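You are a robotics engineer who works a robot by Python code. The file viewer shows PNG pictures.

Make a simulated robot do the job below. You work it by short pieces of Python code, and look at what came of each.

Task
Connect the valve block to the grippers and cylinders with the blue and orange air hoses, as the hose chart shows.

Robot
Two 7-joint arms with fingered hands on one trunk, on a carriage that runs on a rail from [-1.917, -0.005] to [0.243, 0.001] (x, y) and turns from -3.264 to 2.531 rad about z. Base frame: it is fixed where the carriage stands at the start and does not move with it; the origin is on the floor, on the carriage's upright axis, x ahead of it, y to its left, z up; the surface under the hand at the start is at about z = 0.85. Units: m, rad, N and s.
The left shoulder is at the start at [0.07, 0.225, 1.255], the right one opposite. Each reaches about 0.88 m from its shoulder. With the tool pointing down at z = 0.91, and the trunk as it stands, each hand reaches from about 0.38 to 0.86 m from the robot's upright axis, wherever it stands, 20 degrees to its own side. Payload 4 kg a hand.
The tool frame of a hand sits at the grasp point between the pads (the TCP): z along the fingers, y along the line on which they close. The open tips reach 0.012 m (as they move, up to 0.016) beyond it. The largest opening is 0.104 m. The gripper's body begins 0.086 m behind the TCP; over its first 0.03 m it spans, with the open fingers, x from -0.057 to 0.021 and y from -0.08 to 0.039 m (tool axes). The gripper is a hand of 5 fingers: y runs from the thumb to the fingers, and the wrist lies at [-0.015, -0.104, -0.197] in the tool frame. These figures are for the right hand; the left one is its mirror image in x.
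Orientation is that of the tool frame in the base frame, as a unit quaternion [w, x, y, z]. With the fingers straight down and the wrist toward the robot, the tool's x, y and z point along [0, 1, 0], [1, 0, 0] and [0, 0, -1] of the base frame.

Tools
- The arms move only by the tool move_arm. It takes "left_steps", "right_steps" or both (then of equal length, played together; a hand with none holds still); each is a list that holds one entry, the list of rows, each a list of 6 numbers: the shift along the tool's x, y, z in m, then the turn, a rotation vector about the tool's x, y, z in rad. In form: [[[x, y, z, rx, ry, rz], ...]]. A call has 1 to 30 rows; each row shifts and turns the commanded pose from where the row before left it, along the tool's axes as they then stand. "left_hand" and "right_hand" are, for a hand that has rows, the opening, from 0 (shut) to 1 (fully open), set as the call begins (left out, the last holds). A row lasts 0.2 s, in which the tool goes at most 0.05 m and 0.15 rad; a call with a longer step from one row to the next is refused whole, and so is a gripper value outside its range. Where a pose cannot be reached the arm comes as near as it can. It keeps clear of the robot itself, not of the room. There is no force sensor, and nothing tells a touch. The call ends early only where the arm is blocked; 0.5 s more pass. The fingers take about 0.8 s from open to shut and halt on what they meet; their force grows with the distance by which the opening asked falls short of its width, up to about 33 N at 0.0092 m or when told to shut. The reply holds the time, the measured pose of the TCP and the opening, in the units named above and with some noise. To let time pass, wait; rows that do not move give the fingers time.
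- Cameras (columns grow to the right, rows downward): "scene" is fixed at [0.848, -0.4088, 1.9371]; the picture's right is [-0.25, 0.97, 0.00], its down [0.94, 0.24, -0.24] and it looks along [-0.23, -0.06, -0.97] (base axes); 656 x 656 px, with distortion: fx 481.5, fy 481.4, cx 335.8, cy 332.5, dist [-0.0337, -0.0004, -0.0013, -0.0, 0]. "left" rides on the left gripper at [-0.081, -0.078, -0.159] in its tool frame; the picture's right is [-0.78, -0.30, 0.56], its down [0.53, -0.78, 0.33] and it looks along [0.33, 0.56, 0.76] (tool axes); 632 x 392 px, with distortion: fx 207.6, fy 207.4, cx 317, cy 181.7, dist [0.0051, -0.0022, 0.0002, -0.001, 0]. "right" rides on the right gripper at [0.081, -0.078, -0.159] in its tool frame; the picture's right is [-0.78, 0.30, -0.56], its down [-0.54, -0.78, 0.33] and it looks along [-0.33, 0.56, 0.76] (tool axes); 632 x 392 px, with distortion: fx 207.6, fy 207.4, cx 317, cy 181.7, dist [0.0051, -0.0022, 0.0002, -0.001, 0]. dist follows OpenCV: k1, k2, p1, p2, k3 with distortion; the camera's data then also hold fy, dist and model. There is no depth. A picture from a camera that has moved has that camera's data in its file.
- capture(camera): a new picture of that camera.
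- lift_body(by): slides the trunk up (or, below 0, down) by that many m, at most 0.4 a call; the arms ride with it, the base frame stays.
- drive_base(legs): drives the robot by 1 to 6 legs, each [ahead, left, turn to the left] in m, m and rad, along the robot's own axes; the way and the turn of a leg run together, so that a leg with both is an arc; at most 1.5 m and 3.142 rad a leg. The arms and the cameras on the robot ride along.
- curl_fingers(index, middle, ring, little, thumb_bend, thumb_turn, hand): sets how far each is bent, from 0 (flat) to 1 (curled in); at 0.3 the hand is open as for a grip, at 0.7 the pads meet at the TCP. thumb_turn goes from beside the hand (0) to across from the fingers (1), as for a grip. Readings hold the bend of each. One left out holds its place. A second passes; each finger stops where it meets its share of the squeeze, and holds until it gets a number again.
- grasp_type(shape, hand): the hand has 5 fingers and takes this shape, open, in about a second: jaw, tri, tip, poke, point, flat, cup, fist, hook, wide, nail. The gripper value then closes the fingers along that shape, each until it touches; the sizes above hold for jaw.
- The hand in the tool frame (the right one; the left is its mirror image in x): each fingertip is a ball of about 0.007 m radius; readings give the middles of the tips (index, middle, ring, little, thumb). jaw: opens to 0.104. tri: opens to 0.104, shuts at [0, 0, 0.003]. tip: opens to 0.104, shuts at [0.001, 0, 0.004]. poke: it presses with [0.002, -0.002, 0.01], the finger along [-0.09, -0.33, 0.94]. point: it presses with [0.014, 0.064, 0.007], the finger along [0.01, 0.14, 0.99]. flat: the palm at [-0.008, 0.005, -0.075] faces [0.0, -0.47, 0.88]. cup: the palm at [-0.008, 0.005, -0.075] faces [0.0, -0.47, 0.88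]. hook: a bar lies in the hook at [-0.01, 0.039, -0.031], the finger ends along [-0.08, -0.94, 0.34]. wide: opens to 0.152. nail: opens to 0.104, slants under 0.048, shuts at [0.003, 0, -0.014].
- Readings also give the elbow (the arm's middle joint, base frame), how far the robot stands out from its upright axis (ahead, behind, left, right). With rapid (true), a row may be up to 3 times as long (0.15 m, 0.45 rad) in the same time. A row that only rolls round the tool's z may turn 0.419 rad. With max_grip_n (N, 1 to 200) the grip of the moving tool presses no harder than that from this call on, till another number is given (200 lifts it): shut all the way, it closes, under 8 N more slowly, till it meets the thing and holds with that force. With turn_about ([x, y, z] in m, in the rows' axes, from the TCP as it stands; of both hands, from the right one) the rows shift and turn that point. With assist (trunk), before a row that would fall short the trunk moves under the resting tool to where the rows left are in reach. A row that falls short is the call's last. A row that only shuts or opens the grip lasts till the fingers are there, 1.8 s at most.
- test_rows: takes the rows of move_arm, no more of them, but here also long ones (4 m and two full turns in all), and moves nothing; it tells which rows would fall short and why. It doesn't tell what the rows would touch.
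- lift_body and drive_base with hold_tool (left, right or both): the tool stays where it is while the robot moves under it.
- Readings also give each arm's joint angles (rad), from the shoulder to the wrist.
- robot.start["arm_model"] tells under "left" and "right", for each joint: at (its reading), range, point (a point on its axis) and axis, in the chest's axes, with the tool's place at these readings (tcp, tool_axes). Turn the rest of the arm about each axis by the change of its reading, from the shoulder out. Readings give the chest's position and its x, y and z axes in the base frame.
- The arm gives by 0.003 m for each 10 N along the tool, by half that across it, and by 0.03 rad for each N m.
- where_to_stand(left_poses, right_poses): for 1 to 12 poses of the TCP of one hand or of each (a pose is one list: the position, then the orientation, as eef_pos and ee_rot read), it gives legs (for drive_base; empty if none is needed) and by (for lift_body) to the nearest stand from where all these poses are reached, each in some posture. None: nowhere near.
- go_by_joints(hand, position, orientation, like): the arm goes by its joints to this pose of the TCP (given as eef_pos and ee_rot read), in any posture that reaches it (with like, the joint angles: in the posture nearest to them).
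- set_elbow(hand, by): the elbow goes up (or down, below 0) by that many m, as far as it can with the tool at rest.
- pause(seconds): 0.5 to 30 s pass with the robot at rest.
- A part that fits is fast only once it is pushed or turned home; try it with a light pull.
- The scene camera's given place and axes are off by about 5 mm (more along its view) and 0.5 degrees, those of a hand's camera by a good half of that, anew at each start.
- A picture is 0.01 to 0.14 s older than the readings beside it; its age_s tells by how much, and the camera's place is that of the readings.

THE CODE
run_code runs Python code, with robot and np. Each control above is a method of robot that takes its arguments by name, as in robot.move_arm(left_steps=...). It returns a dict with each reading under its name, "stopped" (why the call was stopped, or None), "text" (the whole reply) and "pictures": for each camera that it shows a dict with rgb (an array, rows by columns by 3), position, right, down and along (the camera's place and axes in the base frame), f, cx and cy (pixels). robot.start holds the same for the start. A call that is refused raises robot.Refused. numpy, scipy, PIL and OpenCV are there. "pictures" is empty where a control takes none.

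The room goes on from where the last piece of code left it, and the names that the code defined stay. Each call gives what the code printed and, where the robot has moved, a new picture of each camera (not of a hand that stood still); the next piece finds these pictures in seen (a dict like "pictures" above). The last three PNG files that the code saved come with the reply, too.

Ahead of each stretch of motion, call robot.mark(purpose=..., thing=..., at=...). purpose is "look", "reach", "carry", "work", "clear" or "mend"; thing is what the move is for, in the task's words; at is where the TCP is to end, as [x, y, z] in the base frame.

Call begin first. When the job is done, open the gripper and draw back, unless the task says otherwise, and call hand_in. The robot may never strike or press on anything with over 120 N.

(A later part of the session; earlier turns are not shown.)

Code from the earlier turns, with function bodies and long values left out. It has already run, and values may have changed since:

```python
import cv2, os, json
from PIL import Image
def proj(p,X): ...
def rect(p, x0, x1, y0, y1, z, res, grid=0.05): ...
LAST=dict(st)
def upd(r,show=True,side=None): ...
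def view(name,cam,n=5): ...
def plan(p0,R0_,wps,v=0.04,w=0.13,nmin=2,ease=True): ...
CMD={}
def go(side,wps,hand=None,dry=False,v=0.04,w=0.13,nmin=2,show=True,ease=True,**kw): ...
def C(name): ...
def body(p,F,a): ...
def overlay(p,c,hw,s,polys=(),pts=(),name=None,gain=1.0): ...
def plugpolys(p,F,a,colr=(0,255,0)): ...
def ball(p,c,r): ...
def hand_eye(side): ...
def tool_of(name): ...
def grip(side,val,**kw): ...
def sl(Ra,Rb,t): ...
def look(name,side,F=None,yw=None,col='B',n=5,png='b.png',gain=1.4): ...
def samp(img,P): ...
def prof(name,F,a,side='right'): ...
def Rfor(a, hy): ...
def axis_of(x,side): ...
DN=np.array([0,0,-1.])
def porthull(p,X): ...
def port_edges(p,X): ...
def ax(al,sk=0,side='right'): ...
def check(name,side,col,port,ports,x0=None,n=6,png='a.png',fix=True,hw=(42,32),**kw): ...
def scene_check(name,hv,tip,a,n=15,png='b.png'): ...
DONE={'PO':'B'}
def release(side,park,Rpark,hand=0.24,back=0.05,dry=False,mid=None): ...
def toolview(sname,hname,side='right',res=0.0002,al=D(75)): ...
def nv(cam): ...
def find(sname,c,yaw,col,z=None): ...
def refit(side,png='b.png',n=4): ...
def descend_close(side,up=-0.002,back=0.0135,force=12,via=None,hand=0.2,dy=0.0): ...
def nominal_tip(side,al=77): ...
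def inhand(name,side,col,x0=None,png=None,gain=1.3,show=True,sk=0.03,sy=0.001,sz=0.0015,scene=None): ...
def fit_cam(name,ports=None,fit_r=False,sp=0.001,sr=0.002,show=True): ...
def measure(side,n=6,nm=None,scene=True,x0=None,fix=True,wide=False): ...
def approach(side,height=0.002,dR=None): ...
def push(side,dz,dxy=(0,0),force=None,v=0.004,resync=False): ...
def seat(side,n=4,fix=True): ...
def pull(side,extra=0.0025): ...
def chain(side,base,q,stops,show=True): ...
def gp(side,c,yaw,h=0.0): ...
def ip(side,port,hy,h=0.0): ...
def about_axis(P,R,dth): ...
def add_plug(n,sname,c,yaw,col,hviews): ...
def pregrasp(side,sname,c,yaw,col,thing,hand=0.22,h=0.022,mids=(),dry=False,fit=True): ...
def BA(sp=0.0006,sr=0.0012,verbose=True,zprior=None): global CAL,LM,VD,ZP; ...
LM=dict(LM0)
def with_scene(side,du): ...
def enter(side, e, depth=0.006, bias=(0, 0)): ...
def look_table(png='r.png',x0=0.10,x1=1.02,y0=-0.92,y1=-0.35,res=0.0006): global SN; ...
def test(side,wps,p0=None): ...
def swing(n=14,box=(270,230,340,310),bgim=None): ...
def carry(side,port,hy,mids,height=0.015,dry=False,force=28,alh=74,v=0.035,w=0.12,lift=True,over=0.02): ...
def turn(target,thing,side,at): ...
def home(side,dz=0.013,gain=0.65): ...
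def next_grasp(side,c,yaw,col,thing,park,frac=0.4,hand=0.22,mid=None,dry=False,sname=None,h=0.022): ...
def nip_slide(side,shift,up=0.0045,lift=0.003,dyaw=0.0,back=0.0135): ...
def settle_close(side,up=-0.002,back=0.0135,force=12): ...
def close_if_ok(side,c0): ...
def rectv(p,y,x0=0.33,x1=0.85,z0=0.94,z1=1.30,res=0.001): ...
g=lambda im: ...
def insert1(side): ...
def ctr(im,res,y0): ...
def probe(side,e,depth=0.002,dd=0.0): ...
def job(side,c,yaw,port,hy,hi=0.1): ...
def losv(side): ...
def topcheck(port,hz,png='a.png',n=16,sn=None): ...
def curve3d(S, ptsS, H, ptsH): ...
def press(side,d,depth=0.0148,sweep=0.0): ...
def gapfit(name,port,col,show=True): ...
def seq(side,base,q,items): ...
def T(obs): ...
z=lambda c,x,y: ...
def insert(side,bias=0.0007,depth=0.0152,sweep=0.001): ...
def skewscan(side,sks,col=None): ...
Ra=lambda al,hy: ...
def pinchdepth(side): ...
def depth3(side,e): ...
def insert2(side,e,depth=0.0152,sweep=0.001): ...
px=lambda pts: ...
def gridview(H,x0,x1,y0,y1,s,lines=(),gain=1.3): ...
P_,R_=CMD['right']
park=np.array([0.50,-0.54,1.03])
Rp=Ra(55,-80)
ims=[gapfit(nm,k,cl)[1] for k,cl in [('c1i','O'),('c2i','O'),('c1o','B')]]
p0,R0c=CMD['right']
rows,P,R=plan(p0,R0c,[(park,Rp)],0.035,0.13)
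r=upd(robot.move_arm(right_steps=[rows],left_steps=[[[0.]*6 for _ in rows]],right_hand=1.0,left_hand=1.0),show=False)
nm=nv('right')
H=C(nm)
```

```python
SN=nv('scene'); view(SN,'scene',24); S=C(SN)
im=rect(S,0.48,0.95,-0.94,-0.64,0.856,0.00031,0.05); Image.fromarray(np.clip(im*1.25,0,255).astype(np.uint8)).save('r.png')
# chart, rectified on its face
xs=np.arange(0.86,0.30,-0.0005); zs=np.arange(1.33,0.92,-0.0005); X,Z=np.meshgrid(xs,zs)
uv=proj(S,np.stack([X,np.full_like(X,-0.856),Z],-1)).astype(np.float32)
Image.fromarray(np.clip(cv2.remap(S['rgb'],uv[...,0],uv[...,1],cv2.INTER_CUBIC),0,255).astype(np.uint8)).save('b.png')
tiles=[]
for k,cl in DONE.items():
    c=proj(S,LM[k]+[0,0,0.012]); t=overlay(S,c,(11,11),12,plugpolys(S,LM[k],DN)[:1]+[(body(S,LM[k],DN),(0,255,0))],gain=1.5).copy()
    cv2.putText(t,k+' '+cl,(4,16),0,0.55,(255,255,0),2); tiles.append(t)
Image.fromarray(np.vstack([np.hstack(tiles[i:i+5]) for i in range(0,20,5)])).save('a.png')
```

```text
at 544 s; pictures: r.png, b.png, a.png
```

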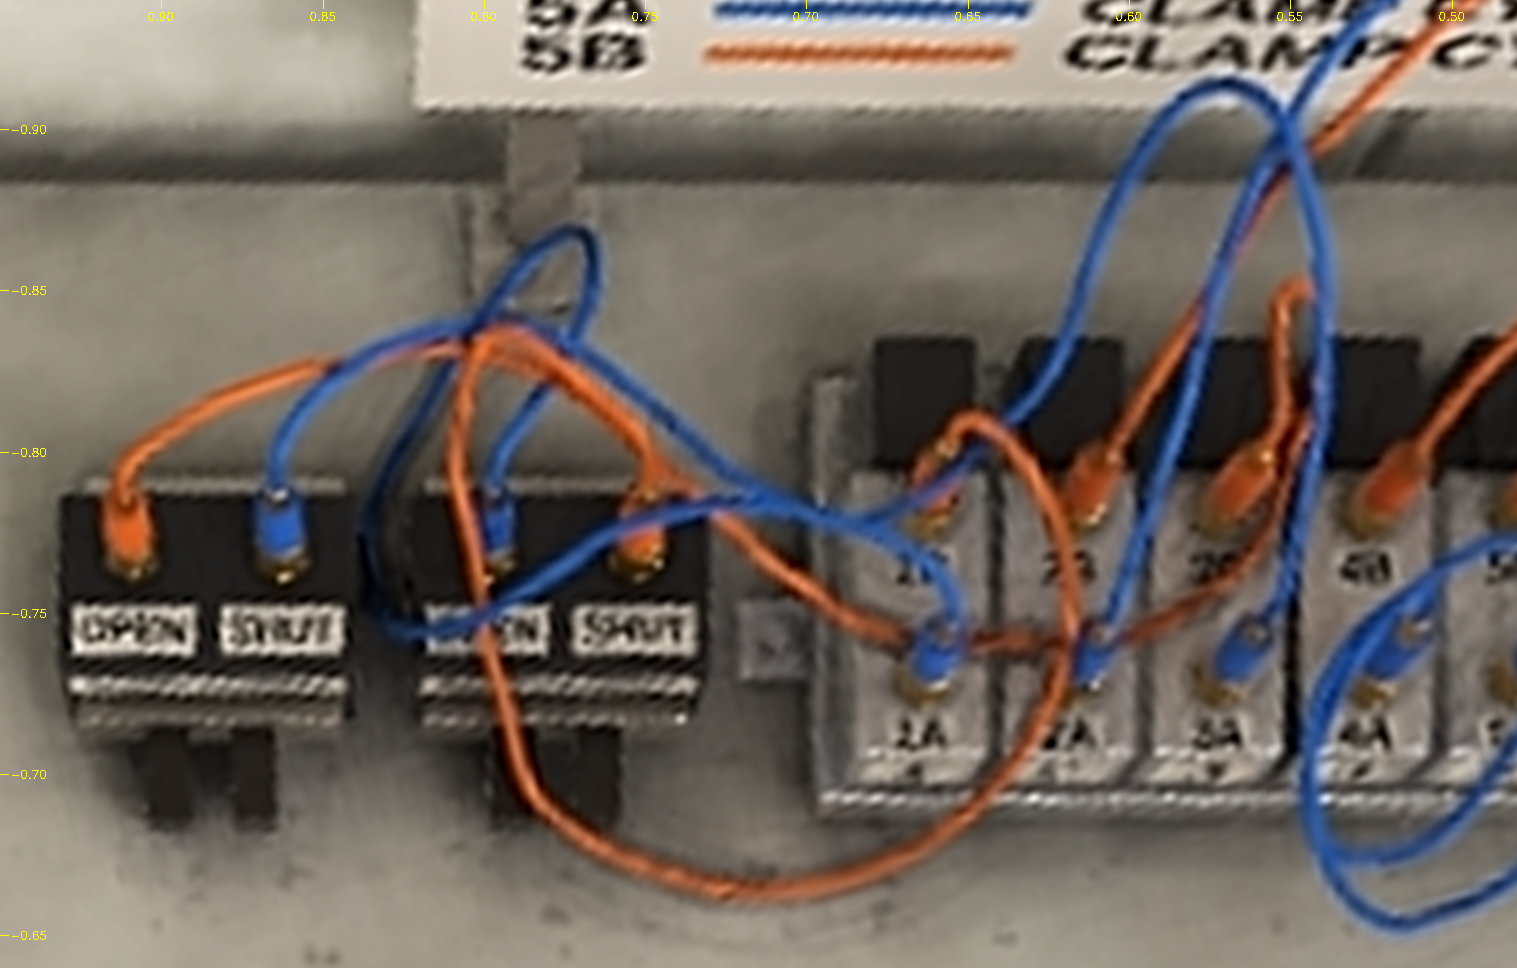

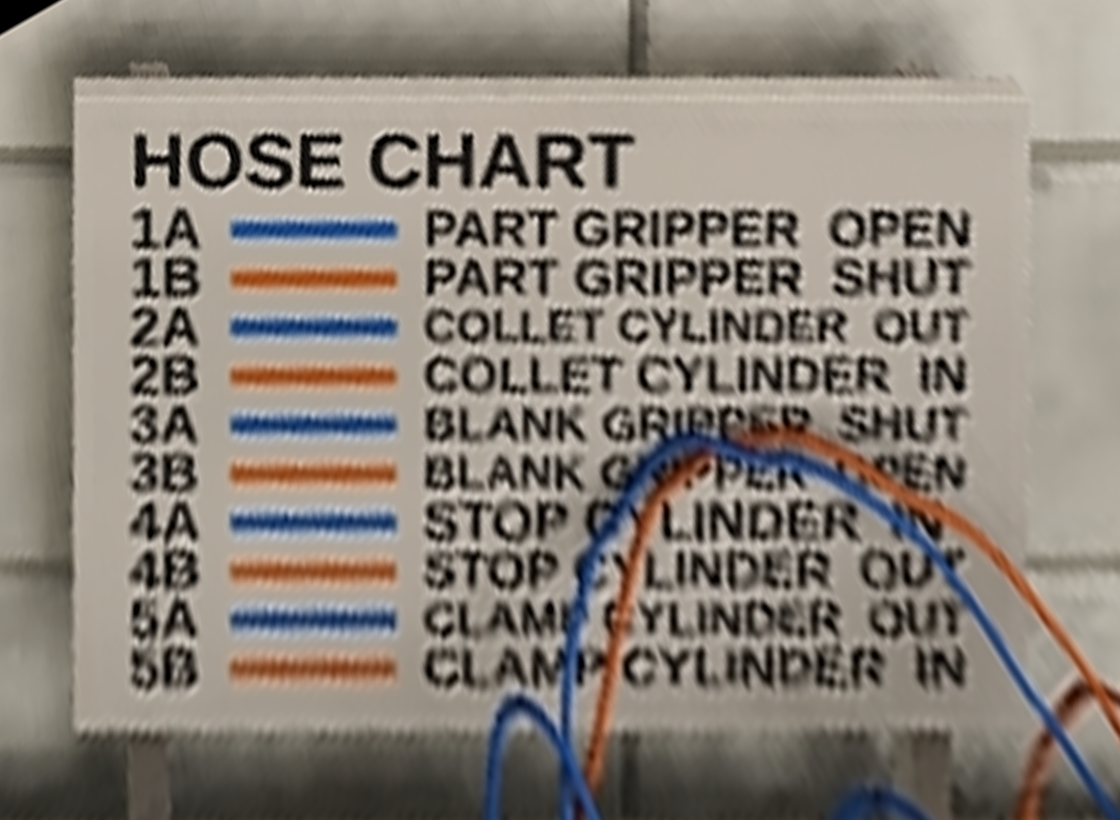

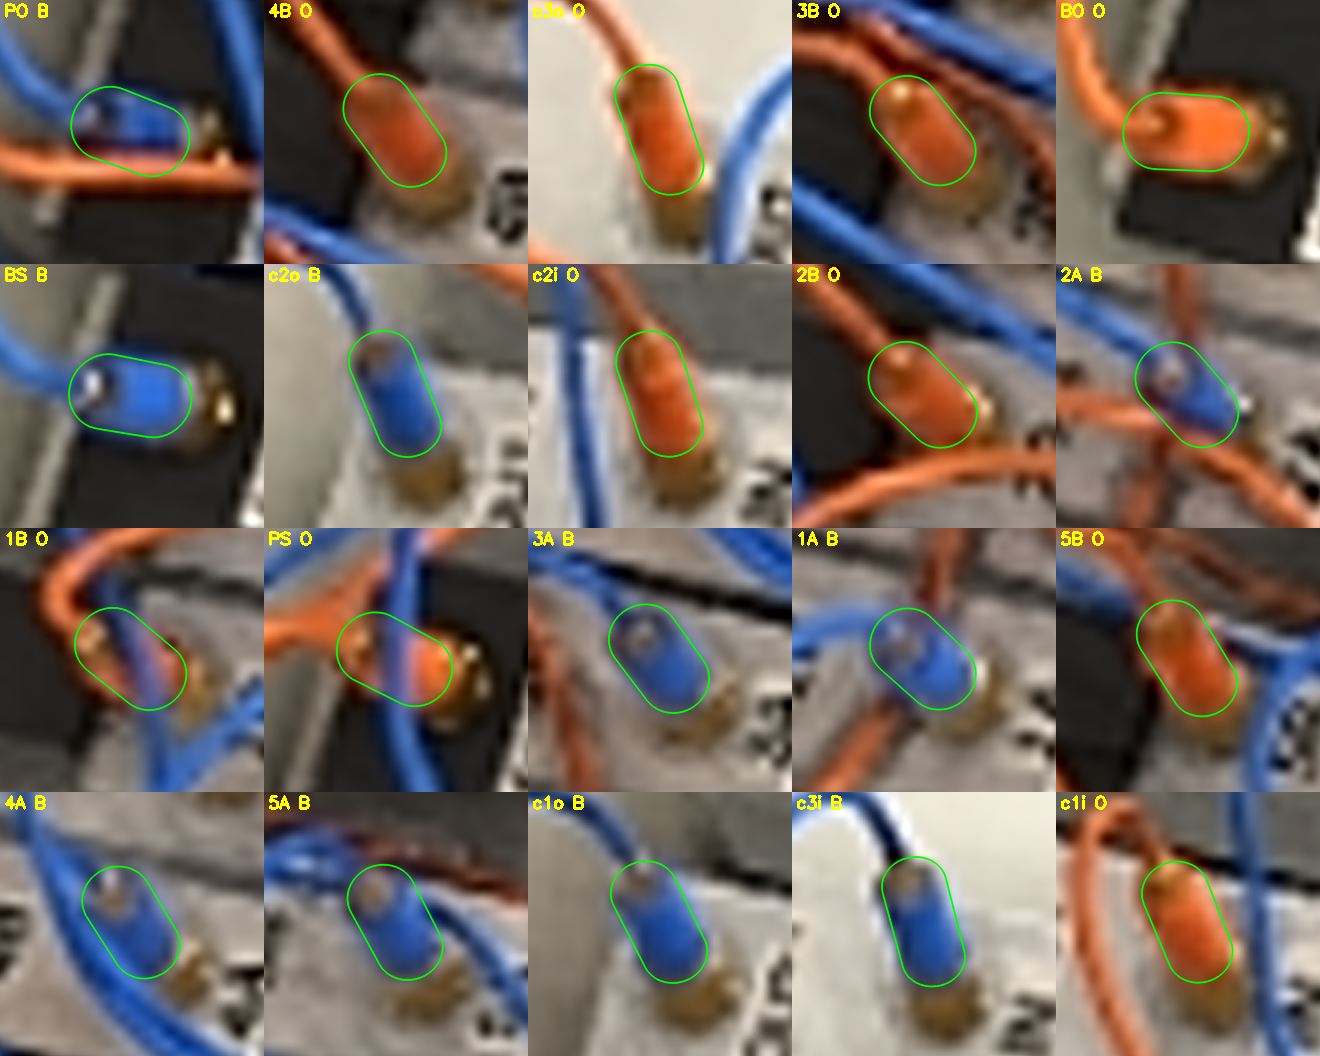

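Request:
hand_in()

```text
Handed in.
```

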